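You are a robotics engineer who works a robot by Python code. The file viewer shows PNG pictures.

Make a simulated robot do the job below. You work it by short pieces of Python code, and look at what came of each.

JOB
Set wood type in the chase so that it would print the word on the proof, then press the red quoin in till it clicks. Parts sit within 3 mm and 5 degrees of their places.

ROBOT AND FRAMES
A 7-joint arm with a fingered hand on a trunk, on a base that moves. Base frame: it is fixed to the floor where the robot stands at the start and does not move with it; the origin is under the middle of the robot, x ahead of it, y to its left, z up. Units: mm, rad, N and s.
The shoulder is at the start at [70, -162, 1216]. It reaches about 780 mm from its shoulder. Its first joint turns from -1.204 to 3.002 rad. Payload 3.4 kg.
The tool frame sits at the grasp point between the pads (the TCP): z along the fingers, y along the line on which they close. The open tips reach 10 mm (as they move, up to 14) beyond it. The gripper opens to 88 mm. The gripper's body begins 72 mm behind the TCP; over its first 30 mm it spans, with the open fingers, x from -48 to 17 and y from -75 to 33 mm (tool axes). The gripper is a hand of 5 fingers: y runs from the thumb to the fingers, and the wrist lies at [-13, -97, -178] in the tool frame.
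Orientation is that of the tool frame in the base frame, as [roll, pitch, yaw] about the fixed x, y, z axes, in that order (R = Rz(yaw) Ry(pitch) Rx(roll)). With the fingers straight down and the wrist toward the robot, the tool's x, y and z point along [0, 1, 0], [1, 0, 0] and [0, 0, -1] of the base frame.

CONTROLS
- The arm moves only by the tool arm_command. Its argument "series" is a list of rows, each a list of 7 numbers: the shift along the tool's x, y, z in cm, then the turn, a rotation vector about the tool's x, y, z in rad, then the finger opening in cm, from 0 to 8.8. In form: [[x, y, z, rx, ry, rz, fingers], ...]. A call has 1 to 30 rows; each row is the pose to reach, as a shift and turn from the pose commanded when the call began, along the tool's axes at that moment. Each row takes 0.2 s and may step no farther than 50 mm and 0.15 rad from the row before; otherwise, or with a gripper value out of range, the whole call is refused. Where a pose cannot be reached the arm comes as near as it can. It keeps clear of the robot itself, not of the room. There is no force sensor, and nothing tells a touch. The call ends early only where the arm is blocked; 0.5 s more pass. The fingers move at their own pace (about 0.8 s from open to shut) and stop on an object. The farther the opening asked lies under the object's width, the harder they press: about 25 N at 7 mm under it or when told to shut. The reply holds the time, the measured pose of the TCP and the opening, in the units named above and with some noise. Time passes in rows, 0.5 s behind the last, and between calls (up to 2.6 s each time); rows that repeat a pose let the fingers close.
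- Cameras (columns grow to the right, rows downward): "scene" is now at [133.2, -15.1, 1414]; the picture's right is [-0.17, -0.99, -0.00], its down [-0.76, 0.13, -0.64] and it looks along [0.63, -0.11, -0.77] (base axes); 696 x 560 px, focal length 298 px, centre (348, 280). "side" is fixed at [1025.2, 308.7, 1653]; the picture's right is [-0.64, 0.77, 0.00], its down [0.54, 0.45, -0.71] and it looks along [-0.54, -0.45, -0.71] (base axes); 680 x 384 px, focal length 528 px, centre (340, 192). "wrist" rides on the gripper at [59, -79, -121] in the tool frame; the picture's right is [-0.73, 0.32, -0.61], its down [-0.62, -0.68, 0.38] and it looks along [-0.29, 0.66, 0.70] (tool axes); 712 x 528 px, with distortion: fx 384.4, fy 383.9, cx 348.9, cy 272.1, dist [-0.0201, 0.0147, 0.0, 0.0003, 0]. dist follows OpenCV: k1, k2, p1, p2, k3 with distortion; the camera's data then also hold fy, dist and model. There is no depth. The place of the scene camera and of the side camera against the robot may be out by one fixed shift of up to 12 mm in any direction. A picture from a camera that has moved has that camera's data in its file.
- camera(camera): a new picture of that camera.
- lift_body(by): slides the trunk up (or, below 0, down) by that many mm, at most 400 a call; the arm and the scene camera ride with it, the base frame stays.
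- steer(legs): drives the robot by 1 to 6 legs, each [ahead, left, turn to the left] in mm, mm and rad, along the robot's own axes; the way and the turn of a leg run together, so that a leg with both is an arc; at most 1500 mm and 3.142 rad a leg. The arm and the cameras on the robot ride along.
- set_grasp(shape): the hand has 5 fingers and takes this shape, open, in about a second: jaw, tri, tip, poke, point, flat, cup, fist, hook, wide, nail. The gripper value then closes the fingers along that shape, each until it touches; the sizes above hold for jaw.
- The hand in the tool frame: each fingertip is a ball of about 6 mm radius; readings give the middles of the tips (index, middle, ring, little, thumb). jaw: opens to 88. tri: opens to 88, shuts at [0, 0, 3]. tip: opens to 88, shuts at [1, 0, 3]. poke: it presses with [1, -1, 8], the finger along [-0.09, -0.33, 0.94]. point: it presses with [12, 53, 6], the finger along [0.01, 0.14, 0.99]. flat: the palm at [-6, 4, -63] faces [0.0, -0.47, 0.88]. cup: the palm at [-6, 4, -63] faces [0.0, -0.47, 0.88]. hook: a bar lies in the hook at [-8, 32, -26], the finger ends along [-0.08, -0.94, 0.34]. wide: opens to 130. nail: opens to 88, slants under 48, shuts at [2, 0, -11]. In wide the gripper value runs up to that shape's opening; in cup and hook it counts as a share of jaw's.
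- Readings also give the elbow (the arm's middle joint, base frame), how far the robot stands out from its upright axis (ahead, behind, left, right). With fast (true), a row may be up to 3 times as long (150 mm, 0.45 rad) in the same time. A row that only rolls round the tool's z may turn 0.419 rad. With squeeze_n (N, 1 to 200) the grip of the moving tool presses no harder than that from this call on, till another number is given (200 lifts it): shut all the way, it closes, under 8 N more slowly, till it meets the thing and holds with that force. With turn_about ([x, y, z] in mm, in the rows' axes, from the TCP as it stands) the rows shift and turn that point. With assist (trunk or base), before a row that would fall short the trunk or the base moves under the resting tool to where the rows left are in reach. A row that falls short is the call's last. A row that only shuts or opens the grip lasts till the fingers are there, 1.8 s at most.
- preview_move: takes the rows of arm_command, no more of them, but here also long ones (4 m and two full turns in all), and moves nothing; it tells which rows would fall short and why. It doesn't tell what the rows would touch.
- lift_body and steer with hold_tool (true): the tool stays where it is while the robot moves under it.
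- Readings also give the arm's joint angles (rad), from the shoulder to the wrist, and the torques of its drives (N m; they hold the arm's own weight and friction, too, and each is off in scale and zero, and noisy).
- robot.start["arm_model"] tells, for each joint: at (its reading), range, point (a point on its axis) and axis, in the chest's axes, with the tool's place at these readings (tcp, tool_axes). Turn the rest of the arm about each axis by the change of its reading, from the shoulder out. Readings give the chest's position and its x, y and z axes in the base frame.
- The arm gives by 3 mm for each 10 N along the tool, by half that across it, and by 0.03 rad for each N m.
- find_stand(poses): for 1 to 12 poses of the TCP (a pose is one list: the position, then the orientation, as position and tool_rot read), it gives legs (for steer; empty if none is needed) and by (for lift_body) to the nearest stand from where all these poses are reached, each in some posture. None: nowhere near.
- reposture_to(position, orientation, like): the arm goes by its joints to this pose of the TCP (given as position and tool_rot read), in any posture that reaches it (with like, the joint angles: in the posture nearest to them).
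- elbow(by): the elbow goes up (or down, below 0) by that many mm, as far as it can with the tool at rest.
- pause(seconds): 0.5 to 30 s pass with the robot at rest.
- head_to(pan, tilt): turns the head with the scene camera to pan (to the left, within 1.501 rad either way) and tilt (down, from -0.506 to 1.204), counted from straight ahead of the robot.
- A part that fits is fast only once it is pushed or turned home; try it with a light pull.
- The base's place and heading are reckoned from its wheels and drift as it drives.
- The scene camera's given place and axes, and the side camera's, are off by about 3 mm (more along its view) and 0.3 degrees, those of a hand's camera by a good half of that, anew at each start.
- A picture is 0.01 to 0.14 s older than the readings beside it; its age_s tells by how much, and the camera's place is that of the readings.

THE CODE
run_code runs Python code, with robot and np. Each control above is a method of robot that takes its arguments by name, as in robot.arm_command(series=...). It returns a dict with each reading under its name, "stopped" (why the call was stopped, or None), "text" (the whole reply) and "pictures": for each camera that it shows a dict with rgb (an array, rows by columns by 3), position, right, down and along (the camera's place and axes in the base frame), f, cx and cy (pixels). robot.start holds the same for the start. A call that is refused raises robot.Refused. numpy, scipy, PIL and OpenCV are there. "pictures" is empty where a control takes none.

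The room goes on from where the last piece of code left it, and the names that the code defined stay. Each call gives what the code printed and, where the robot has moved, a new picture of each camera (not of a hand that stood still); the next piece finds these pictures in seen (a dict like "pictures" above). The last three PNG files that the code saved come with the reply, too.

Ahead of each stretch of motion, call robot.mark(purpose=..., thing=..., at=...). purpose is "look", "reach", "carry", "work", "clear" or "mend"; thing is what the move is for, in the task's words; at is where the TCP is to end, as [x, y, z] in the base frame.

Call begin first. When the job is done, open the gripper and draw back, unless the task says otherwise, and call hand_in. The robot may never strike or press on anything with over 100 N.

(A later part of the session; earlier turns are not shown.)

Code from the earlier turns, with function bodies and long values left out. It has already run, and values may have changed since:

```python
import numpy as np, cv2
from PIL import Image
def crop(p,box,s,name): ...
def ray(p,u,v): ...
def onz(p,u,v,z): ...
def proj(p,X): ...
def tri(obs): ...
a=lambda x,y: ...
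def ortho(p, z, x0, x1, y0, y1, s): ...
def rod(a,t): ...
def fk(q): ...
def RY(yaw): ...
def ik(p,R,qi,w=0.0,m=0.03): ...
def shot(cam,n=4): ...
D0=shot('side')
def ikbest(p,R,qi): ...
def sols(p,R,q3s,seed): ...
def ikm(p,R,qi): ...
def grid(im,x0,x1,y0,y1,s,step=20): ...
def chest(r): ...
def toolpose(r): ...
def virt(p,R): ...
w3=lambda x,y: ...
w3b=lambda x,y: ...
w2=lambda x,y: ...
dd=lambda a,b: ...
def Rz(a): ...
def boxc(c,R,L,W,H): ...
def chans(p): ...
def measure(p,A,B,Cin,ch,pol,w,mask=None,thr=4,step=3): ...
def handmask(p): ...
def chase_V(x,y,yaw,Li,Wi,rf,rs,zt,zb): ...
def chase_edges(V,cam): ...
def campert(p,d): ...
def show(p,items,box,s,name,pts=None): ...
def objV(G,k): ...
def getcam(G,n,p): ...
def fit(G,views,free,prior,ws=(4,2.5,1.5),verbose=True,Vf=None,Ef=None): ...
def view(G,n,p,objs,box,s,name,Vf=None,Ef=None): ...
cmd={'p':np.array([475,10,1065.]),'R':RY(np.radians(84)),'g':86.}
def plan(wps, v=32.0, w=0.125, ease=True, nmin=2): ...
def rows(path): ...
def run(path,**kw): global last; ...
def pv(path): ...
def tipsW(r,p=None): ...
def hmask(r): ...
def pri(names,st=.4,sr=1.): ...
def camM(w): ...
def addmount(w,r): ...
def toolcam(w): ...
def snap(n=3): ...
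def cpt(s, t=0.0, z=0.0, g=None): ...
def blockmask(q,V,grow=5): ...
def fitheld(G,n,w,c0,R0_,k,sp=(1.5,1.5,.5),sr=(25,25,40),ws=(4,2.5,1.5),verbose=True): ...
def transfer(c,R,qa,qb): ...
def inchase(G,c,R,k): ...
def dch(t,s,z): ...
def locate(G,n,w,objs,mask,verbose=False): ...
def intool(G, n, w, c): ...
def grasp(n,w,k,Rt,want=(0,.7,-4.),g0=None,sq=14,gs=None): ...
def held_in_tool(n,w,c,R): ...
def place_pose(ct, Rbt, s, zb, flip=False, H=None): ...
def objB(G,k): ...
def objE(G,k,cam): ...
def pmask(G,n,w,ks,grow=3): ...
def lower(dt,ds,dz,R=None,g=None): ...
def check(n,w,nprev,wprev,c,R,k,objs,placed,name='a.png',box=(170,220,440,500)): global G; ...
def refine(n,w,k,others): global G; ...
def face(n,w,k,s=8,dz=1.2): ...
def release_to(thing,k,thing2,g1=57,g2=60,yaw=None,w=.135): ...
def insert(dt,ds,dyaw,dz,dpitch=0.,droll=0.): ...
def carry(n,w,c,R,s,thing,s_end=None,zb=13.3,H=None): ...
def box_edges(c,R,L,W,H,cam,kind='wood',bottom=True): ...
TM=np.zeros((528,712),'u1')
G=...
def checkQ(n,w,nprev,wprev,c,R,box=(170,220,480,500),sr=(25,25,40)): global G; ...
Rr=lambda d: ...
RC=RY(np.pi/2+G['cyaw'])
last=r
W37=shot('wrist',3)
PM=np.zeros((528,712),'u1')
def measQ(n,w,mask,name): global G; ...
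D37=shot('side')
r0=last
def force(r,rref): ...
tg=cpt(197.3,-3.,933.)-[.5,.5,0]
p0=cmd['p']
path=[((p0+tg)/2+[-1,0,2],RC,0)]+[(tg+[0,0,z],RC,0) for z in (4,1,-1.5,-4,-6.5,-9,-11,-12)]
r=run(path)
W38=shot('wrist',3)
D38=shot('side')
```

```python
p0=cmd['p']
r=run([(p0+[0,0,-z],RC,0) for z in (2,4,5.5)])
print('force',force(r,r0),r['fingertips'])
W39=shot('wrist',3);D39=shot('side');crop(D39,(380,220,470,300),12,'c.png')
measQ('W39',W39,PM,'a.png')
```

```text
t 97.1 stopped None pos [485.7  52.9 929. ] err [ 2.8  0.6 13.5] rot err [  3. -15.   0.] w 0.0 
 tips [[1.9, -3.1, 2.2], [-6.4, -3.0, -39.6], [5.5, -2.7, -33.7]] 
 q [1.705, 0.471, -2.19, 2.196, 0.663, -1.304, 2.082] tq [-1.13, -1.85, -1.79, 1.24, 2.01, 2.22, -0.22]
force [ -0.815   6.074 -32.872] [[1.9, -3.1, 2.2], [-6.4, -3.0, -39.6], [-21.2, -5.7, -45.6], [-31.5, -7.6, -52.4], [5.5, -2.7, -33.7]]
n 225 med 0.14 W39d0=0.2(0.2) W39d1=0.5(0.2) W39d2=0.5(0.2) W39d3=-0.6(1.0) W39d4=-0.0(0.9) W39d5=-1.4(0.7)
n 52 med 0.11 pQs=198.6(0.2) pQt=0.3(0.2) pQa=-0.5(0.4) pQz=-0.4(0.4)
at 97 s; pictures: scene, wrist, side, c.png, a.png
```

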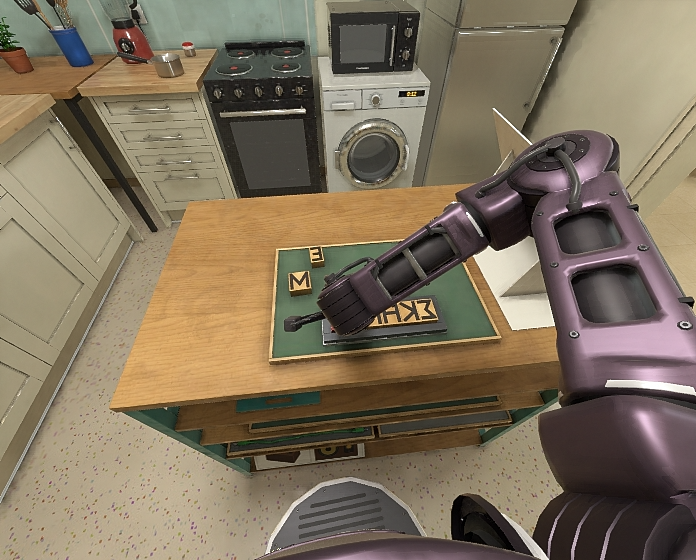

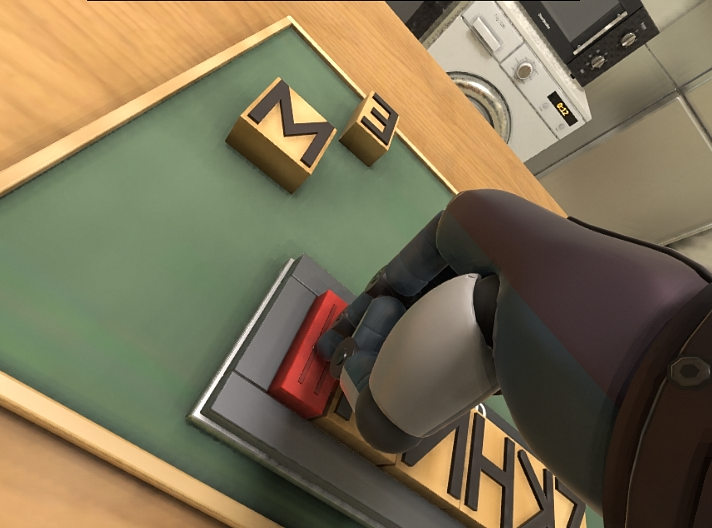

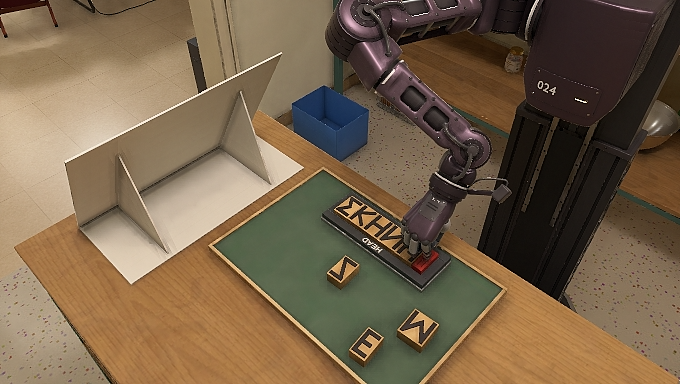

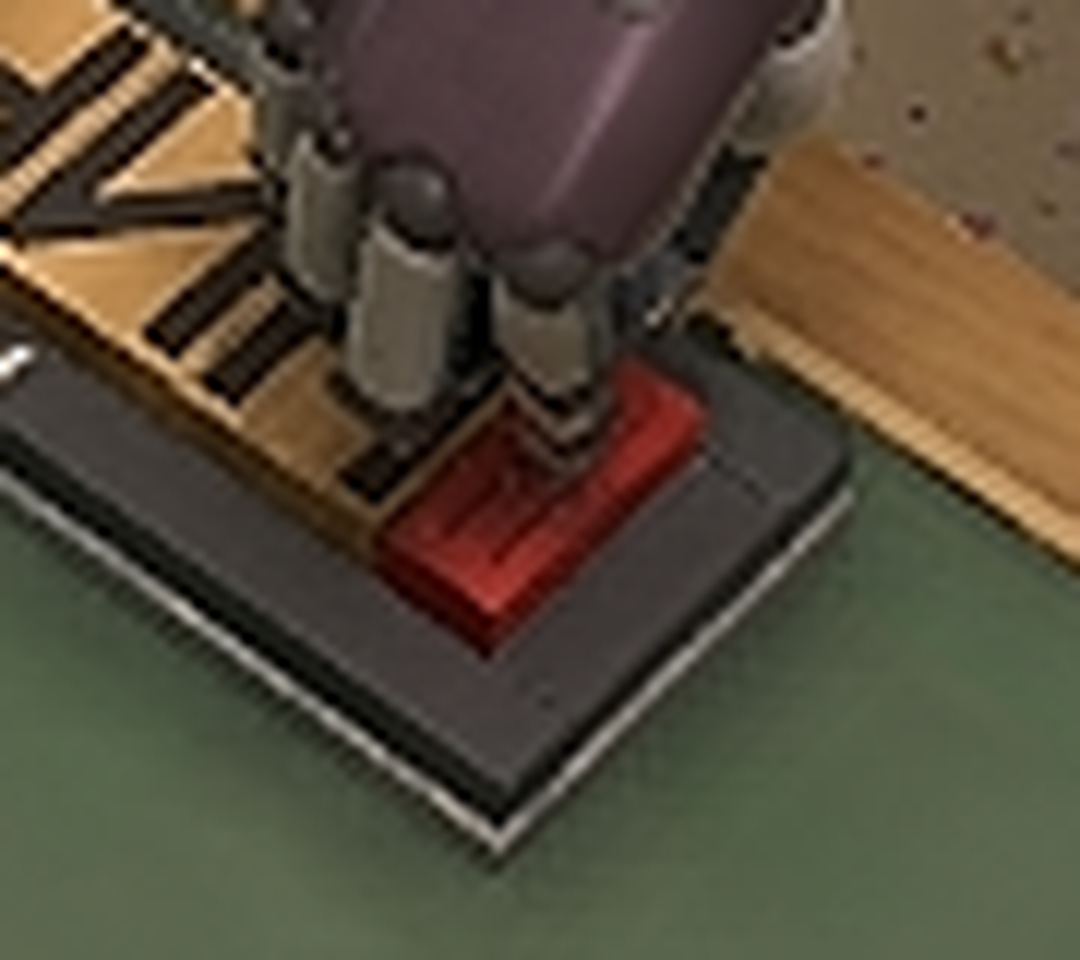

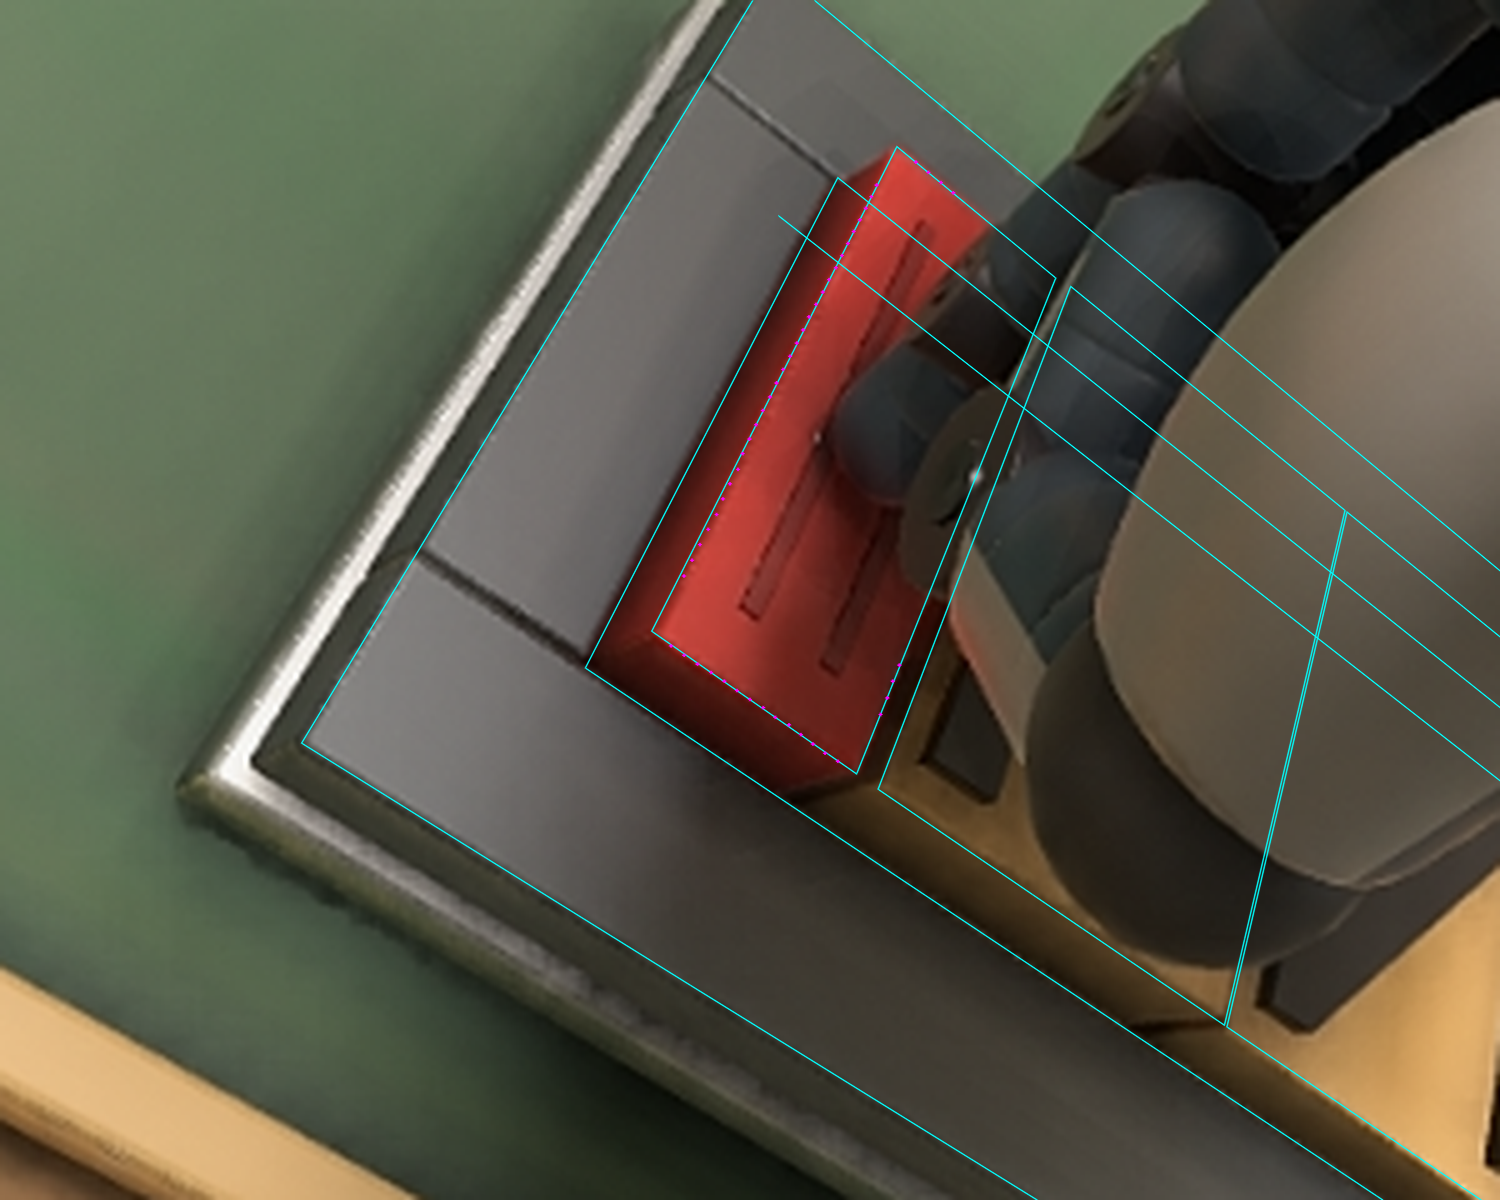

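```python
p0=cmd['p'];tg=p0.copy();tg[2]=952
robot.mark(purpose='clear',thing='red quoin',at=[float(x) for x in tg])
r=run([(p0+[0,0,z],RC,0) for z in (5,12,20,29,36.5)])
W40=shot('wrist',3);D40=shot('side',6)
measQ('W40',W40,PM,'a.png')
box=(380,220,470,300)
Image.fromarray(np.hstack([np.array(Image.fromarray(d['rgb']).crop(box).resize((810,720),Image.LANCZOS)) for d in (D37,D40)])).save('c.png')
```

```text
t 98.5 stopped None pos [481.7  53.9 951.8] err [-1.2  1.6 -0.2] rot err [-0. -1. -1.] w 0.0 
 tips [[1.3, 1.3, 3.1], [-6.4, -3.0, -39.6], [5.5, -2.7, -33.7]] 
 q [1.759, 0.483, -2.168, 2.234, 0.733, -1.312, 2.065] tq [12.14, 0.25, 4.45, -0.2, -0.35, -0.19, -0.06]
n 229 med 0.12 W40d0=-0.7(0.2) W40d1=-0.2(0.2) W40d2=-0.4(0.2) W40d3=0.2(1.0) W40d4=-0.4(1.0) W40d5=-1.3(0.7)
n 61 med 0.17 pQs=198.5(0.2) pQt=0.4(0.2) pQa=-0.4(0.5) pQz=-0.5(0.5)
at 98 s; pictures: scene, wrist, side, a.png, c.png
```

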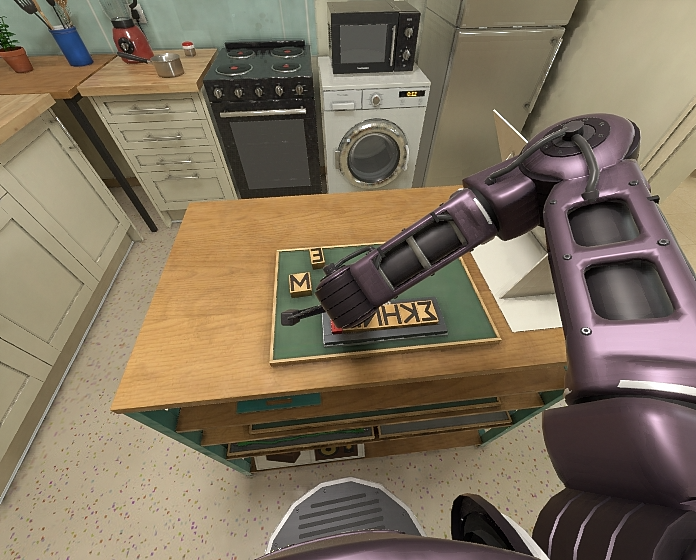

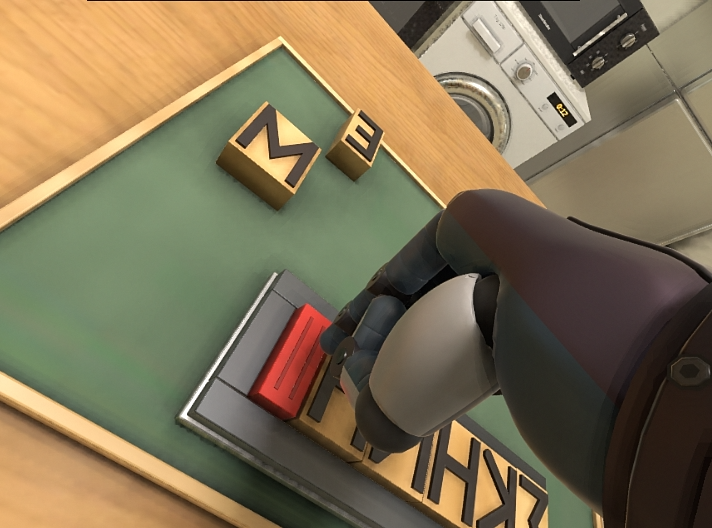

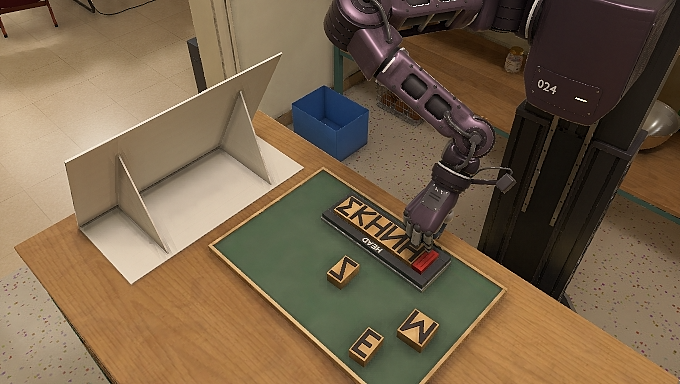

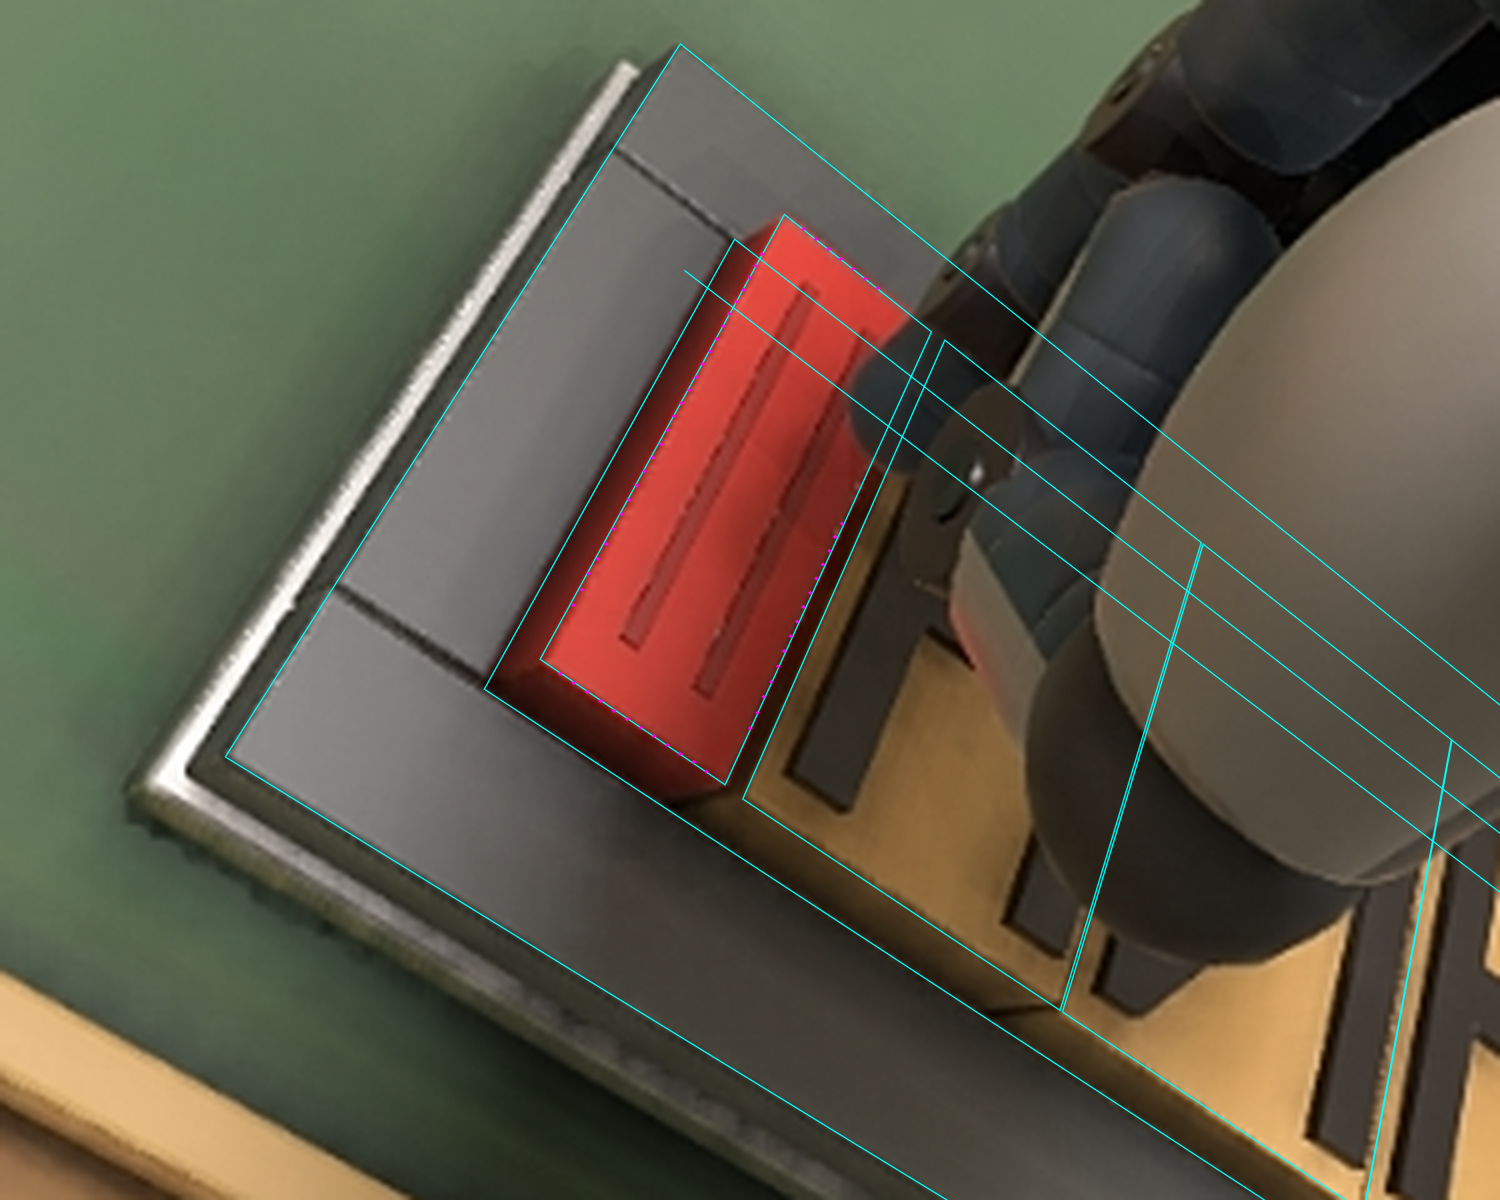

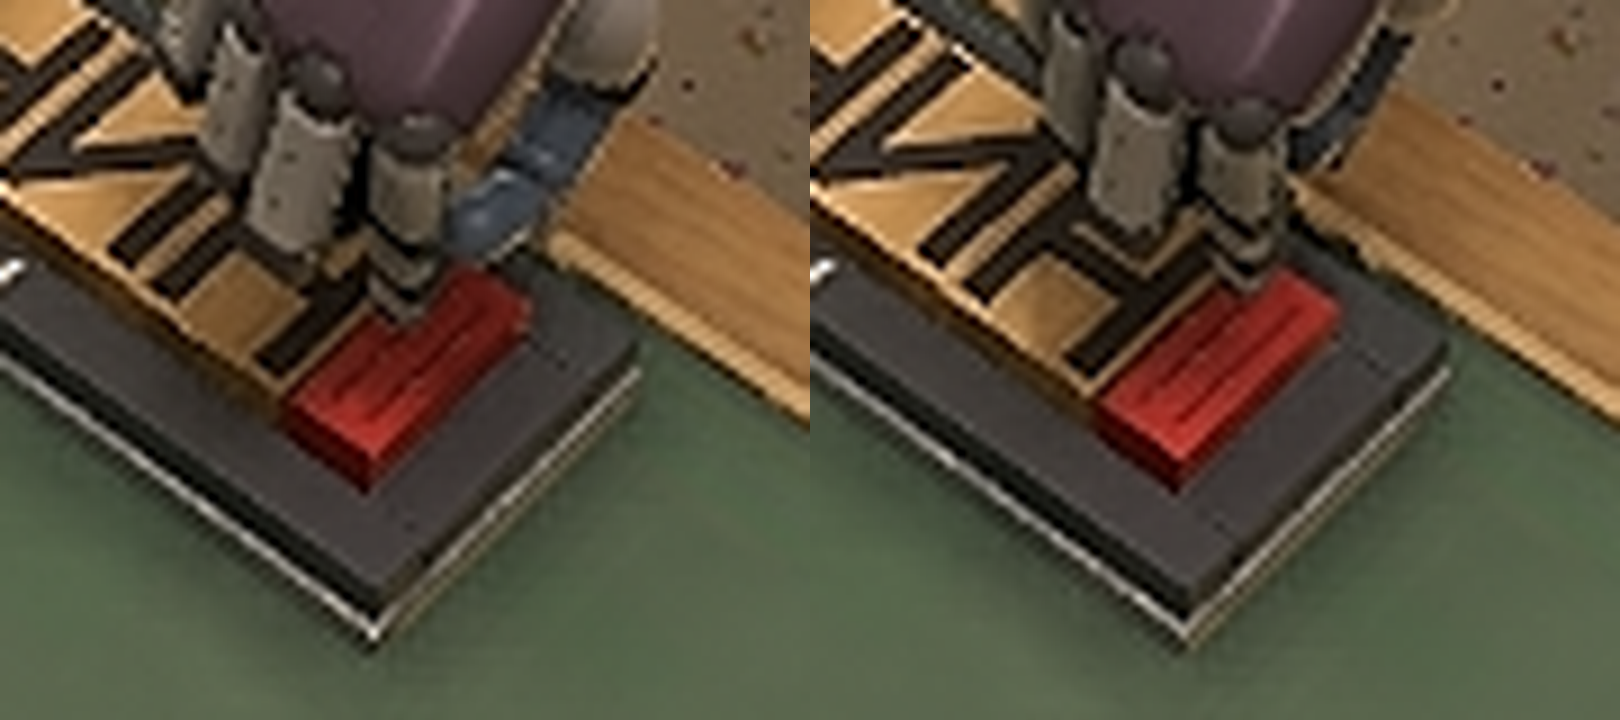

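```python
tg=cpt(198.5-.8,.4-.6,922.0)-[.3,.3,0]
robot.mark(purpose='reach',thing='red quoin',at=[float(x) for x in tg])
r=robot.set_grasp(shape='tip');last=r;cmd['g']=86.;print(r['fingertips'])
r=run(plan([(tg+[0,0,14],RC,60,10),(tg,RC,58,7)]))
robot.mark(purpose='work',thing='red quoin',at=[float(x) for x in tg+[0,0,3]])
r=run([(tg,RC,0)],squeeze_n=3)
W41=snap();r41=r
measQ('W41',W41,TM|hmask(r),'a.png')
crop(W41,(230,240,430,470),5,'b.png')
p,R=intool(G,'W41',W41,tg)[1:];print('tips',((p+np.array(last['fingertips'])@R.T-cpt(0,0,G['czb']))@Rz(G['cyaw'])).round(1)[[0,1,4]])
```

```text
[[-0.5, 45.1, 3.3], [-6.4, -3.0, -39.6], [-21.2, -5.7, -45.6], [-29.9, -7.1, -51.4], [0.0, -45.9, 1.9]]
t 101.1 stopped None pos [486.8  51.8 922. ] err [ 0.8 -0.9  0. ] rot err [-0. -1. -1.] w 60.5 
 tips [[0.0, 35.1, 4.4], [-7.4, -2.9, -39.3], [0.3, -34.9, 2.5]] 
 q [1.677, 0.471, -2.19, 2.18, 0.651, -1.299, 2.077] tq [11.41, -0.39, 4.27, -0.01, -0.49, -0.18, -0.02]
t 102.5 stopped None pos [486.7  51.8 922. ] err [ 0.7 -0.9  0. ] rot err [-0. -1. -1.] w 49.0 
 tips [[-0.1, 28.9, 4.8], [-6.7, -2.8, -42.9], [0.3, -30.2, 2.6]] 
 q [1.677, 0.471, -2.19, 2.18, 0.651, -1.299, 2.075] tq [11.91, 0.22, 4.33, 0.19, -0.47, -0.2, -0.01]
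tool by cam [486.8  52.4 922.5] err [ 0.9 -0.2  0.5] [ 1.  0. -0.]
n 225 med 0.13 W41d0=-0.7(0.2) W41d1=0.0(0.2) W41d2=-0.2(0.2) W41d3=-0.2(1.0) W41d4=-0.1(0.9) W41d5=-0.2(0.7)
n 47 med 0.14 pQs=197.6(0.4) pQt=0.0(0.5) pQa=0.5(0.5) pQz=-2.4(0.9)
tips [[ 28.9 197.7  15.4]
 [ -2.8 191.   63.1]
 [-30.2 198.1  17.6]]
at 102 s; pictures: scene, wrist, side, a.png, b.png
```

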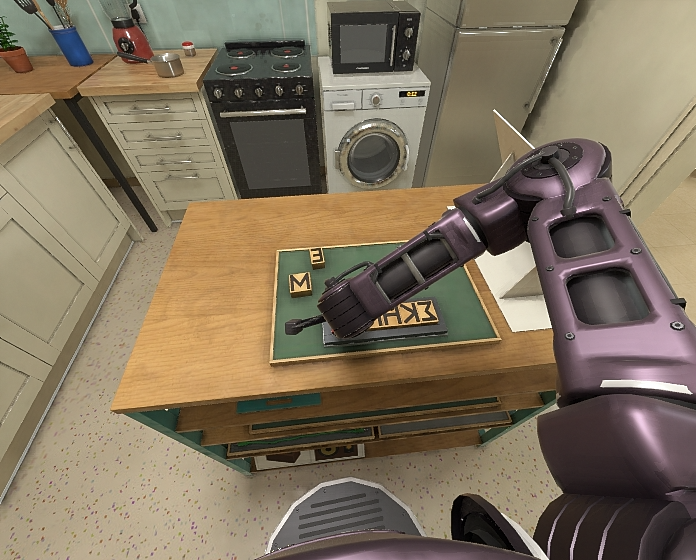

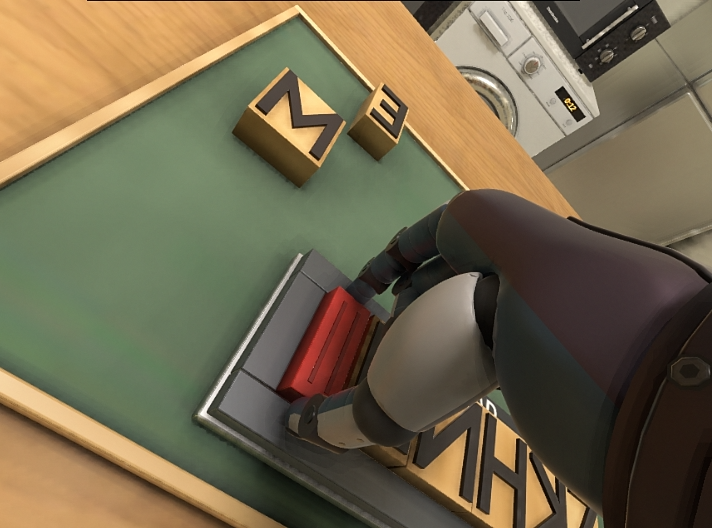

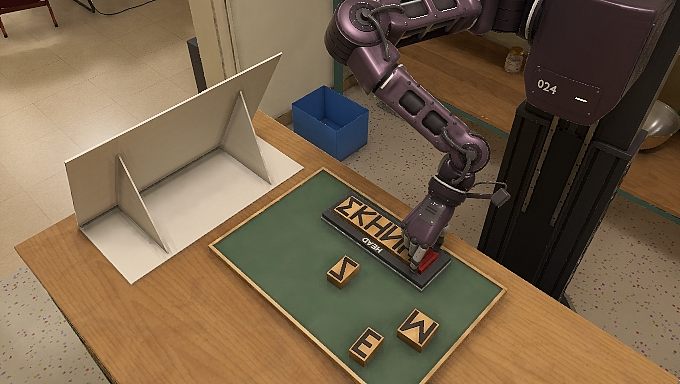

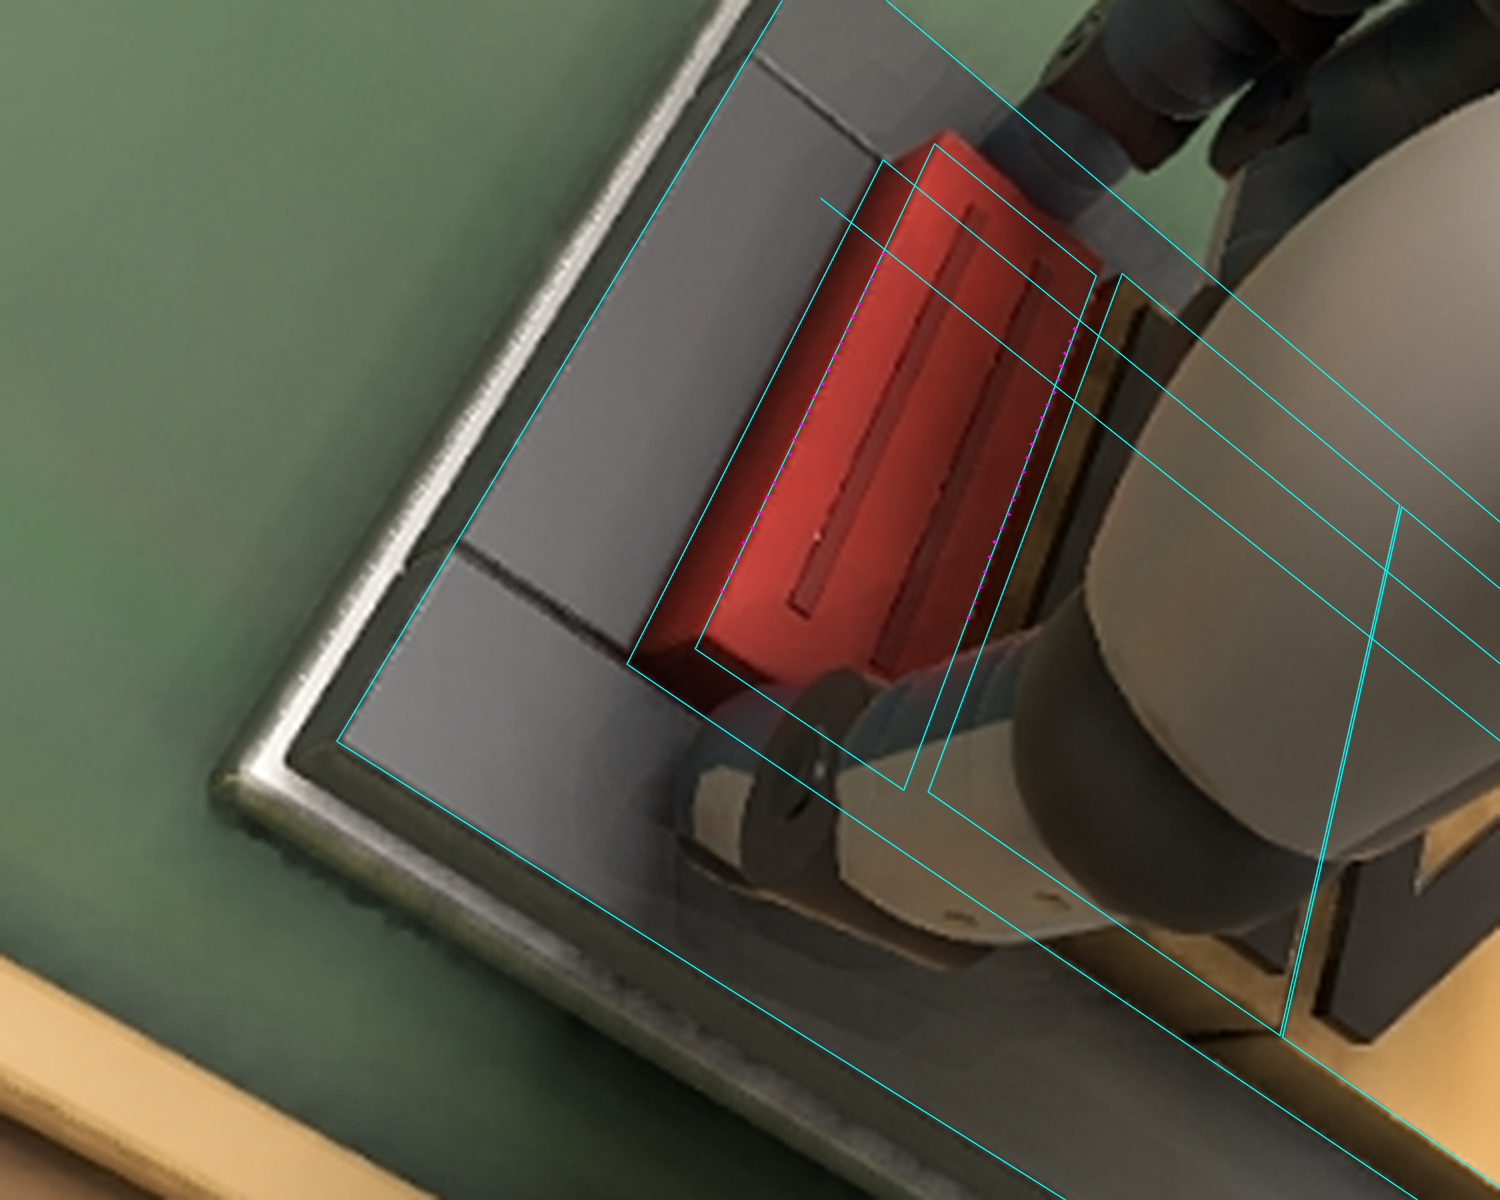

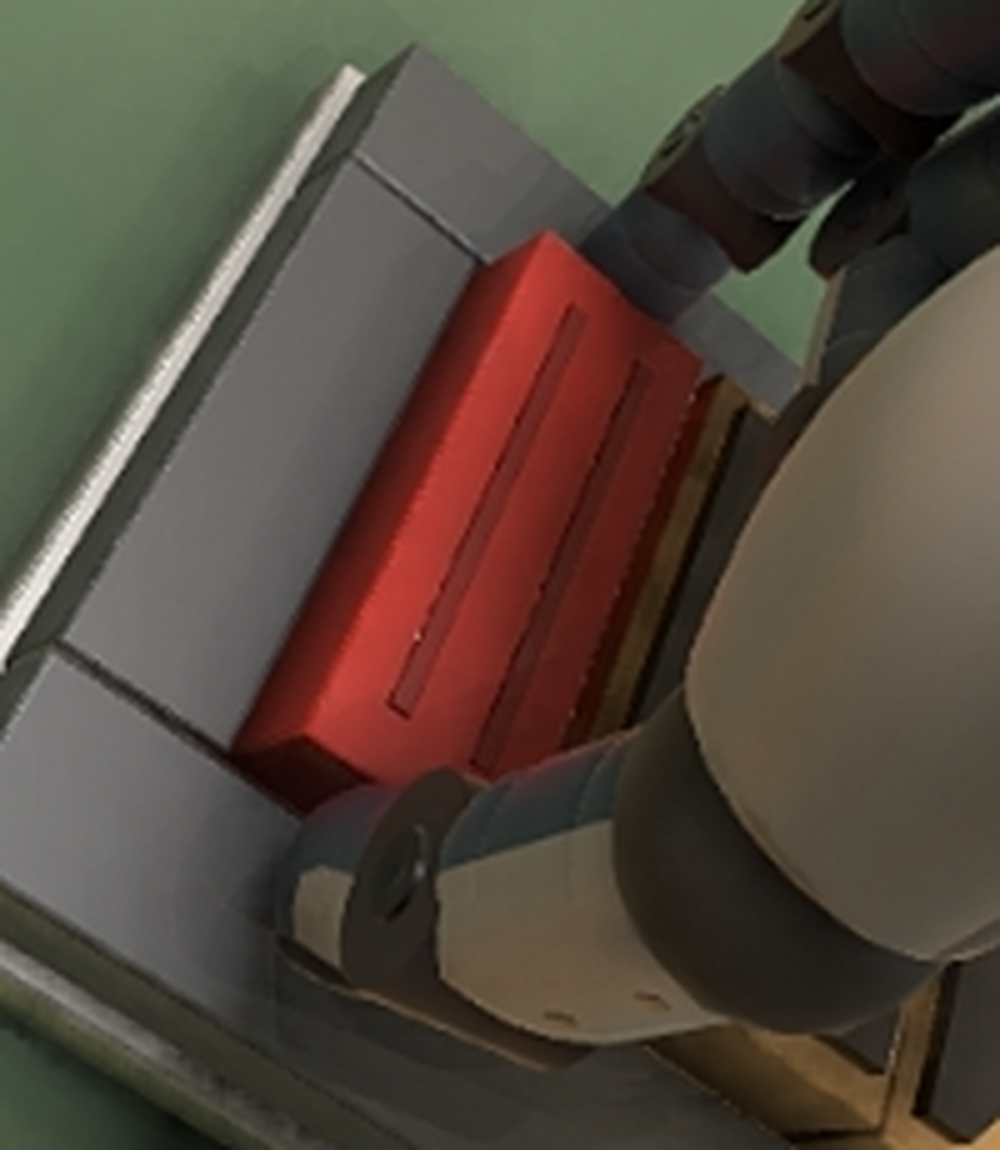

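```python
G.update(pQs=198.5,pQt=.4,pQa=-.006,pQz=-.4)
measQ('W41',W41,TM,'b.png')
p0=cmd['p']
r=run([(p0+[0,0,z],RC,0) for z in (1.5,3,4)])
print('force',force(r,r41))
W42=snap()
measQ('W42',W42,TM,'a.png')
```

```text
n 226 med 0.13 W41d0=-0.7(0.2) W41d1=0.0(0.2) W41d2=-0.2(0.2) W41d3=-0.2(1.0) W41d4=-0.1(0.9) W41d5=-0.2(0.8)
n 67 med 0.29 pQs=198.3(0.2) pQt=0.6(0.3) pQa=0.3(0.5) pQz=-0.8(0.4)
t 103.5 stopped None pos [486.2  52.5 925.6] err [ 0.2 -0.2 -0.4] rot err [ 0.  2. -1.] w 49.8 
 tips [[-0.1, 28.9, 4.8], [-7.6, -2.5, -44.9], [0.3, -30.2, 2.6]] 
 q [1.684, 0.473, -2.185, 2.185, 0.66, -1.302, 2.073] tq [13.1, 0.45, 5.04, 0.18, -0.55, -0.2, -0.04]
force [-0.293 -0.485  3.327]
tool by cam [486.5  52.3 925.2] err [ 0.6 -0.4 -0.8] [1. 3. 0.]
n 230 med 0.13 W42d0=-0.6(0.2) W42d1=-0.4(0.2) W42d2=-0.6(0.2) W42d3=0.2(1.0) W42d4=0.4(0.9) W42d5=0.1(0.7)
n 67 med 0.35 pQs=198.3(0.2) pQt=0.6(0.3) pQa=0.4(0.5) pQz=-0.8(0.5)
at 103 s; pictures: scene, wrist, side, b.png, a.png
```

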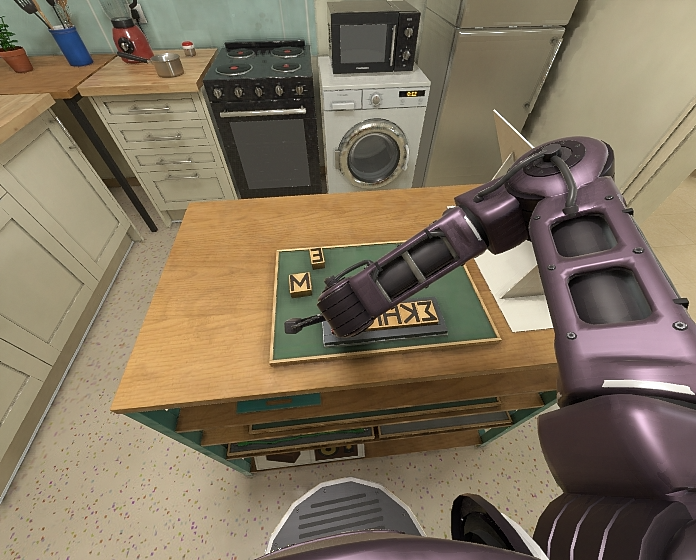

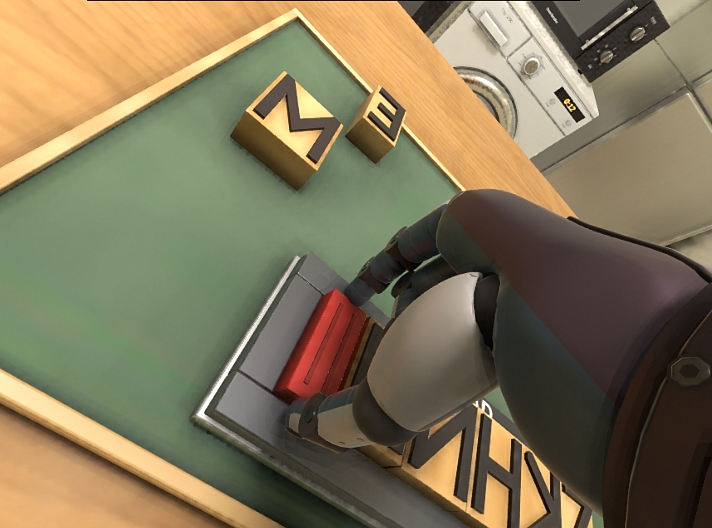

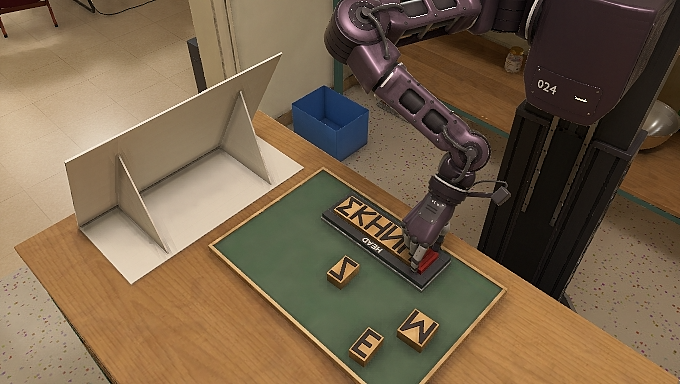

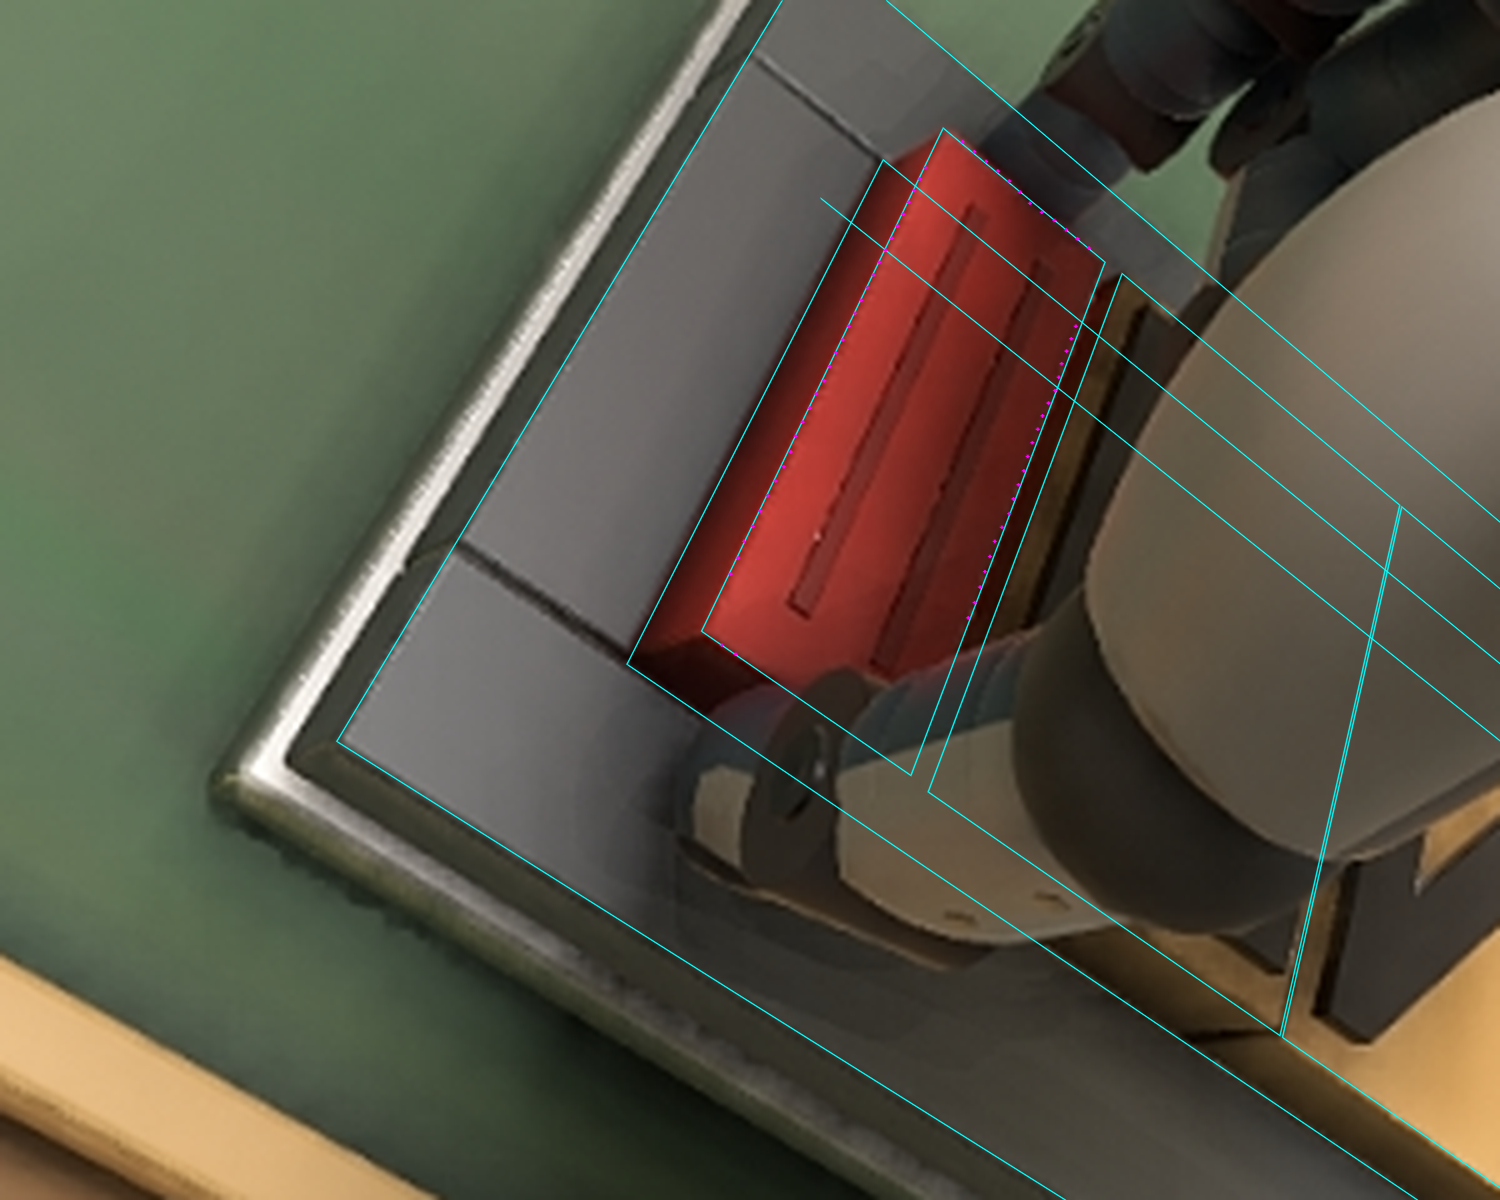

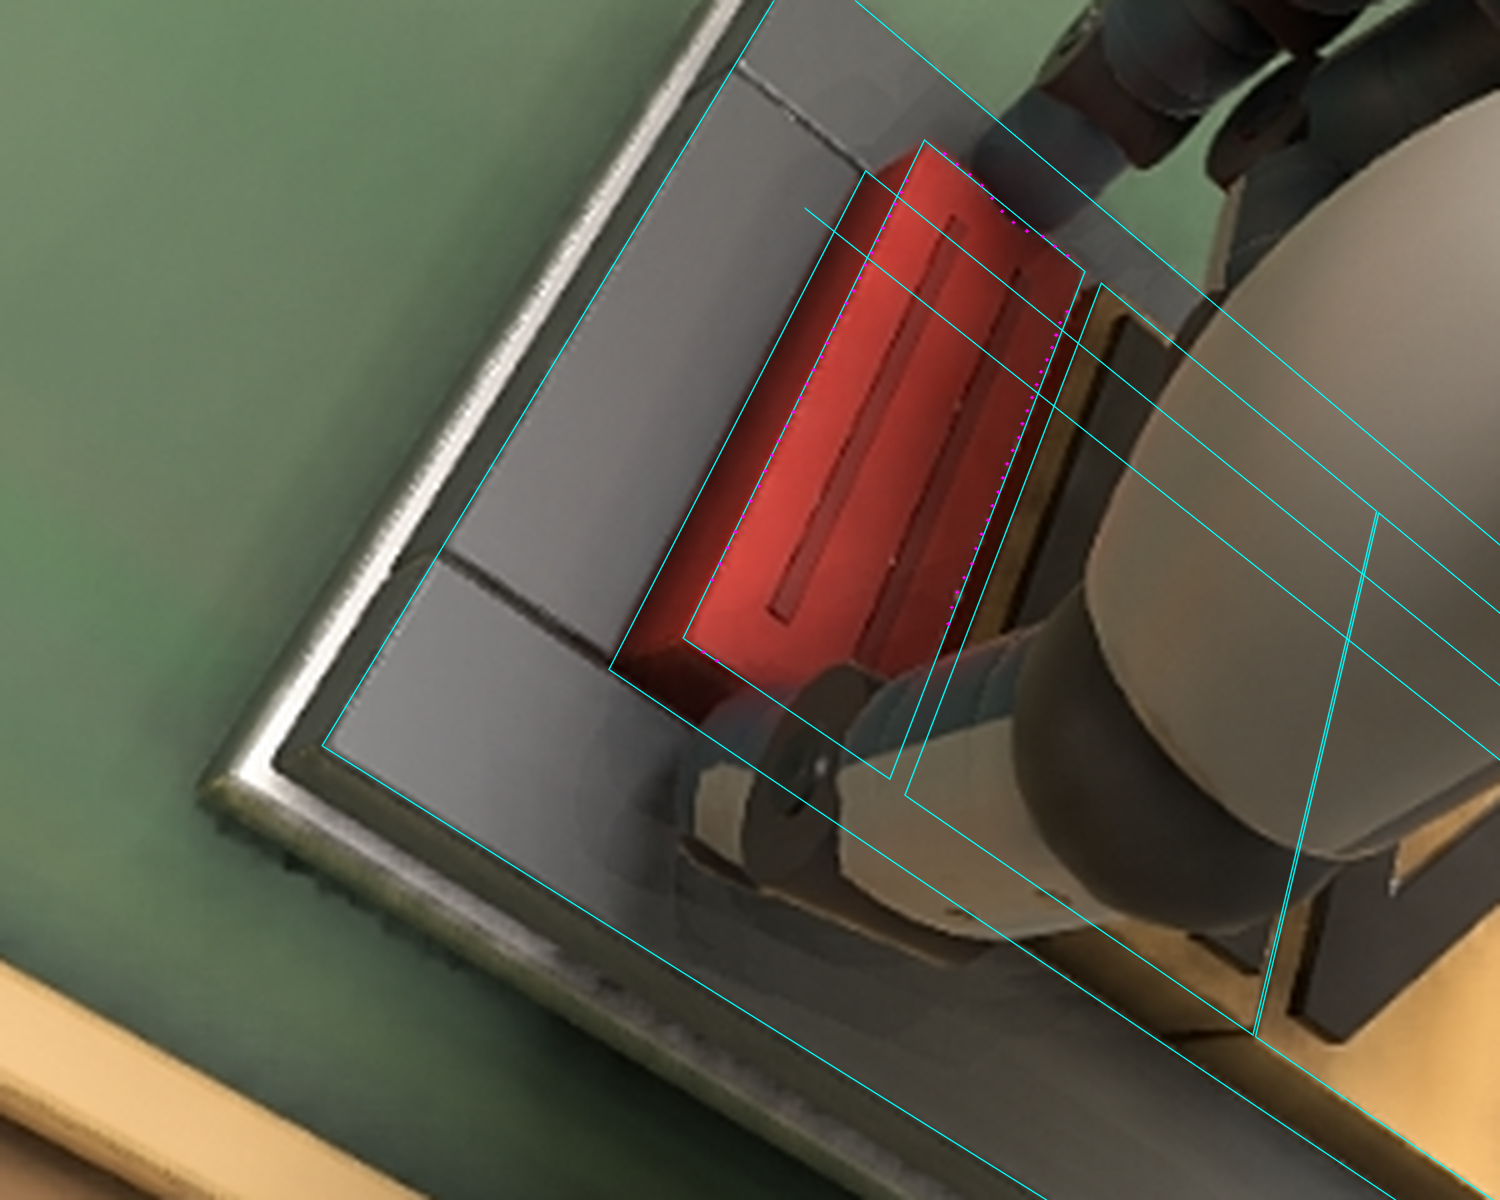

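```python
p0=cmd['p'];tg=np.array([440,15,1060.])
robot.mark(purpose='clear',thing='red quoin',at=[float(x) for x in tg])
r=run([(p0,RC,62)]+[(p,R,max(g_,62)) for p,R,g_ in (cmd.update(g=62.) or plan([(p0+[0,0,25],RC,66,14),(tg,RC,86,28)]))],squeeze_n=200)
W43=snap();S43=shot('scene');D43=shot('side',6)
def chaseview(w,z,s=5):
    A,B=np.meshgrid(np.arange(232,-24,-1/s),np.arange(48,-48,-1/s))
    X=cpt(0,0,z)+np.stack([B.ravel(),A.ravel(),np.zeros(A.size)],1)@Rz(G['cyaw']).T;uv=proj(w,X)-.5
    return cv2.remap(np.ascontiguousarray(w['rgb']),uv[:,0].reshape(A.shape).astype('f4'),uv[:,1].reshape(A.shape).astype('f4'),cv2.INTER_CUBIC)
v=chaseview(D43,922);Image.fromarray(np.vstack([v,v[:,::-1]])).save('b.png')
pl=['pQ','pH2','pN','pH1','pK','pS'];pr=pri(['W43'],.7,1.2);mk=W43['mask']
G=fit(G,[('W43',W43,['C','E','M','Z'],mk|pmask(G,'W43',W43,pl,4))],list(pr),pr,ws=(5,3,1.5))
view(G,'W43',W43,['C','M','E','Z']+pl,(80,150,460,528),4,'a.png')
print('side picture change outside the tray and robot (stand):',np.abs(D43['rgb'][50:280,60:205].astype(float)-D0['rgb'][50:280,60:205]).mean())
```

```text
t 106.3 stopped None pos [ 440.4   14.8 1059.5] err [ 0.4 -0.2 -0.5] rot err [ 2. -1. -1.] w 82.6 
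 tips [[0.3, 48.4, 1.6], [-7.0, -2.9, -40.4], [-0.1, -49.0, 2.4]] 
 q [2.213, 0.63, -2.196, 2.505, 1.058, -1.253, 2.019] tq [9.94, -1.44, 4.03, -1.68, -0.37, -0.19, -0.05]
tool by cam [ 440.2   14.7 1060.6] err [ 0.2 -0.3  0.6] [ 3. -1. -0.]
n 245 med 0.12 W43d0=-0.5(0.4) W43d1=0.7(0.4) W43d2=-0.2(0.2) W43d3=-0.8(0.9) W43d4=-0.9(1.0) W43d5=-1.2(0.6)
side picture change outside the tray and robot (stand): 1.0971714142928535
at 106 s; pictures: scene, wrist, side, b.png, a.png
```

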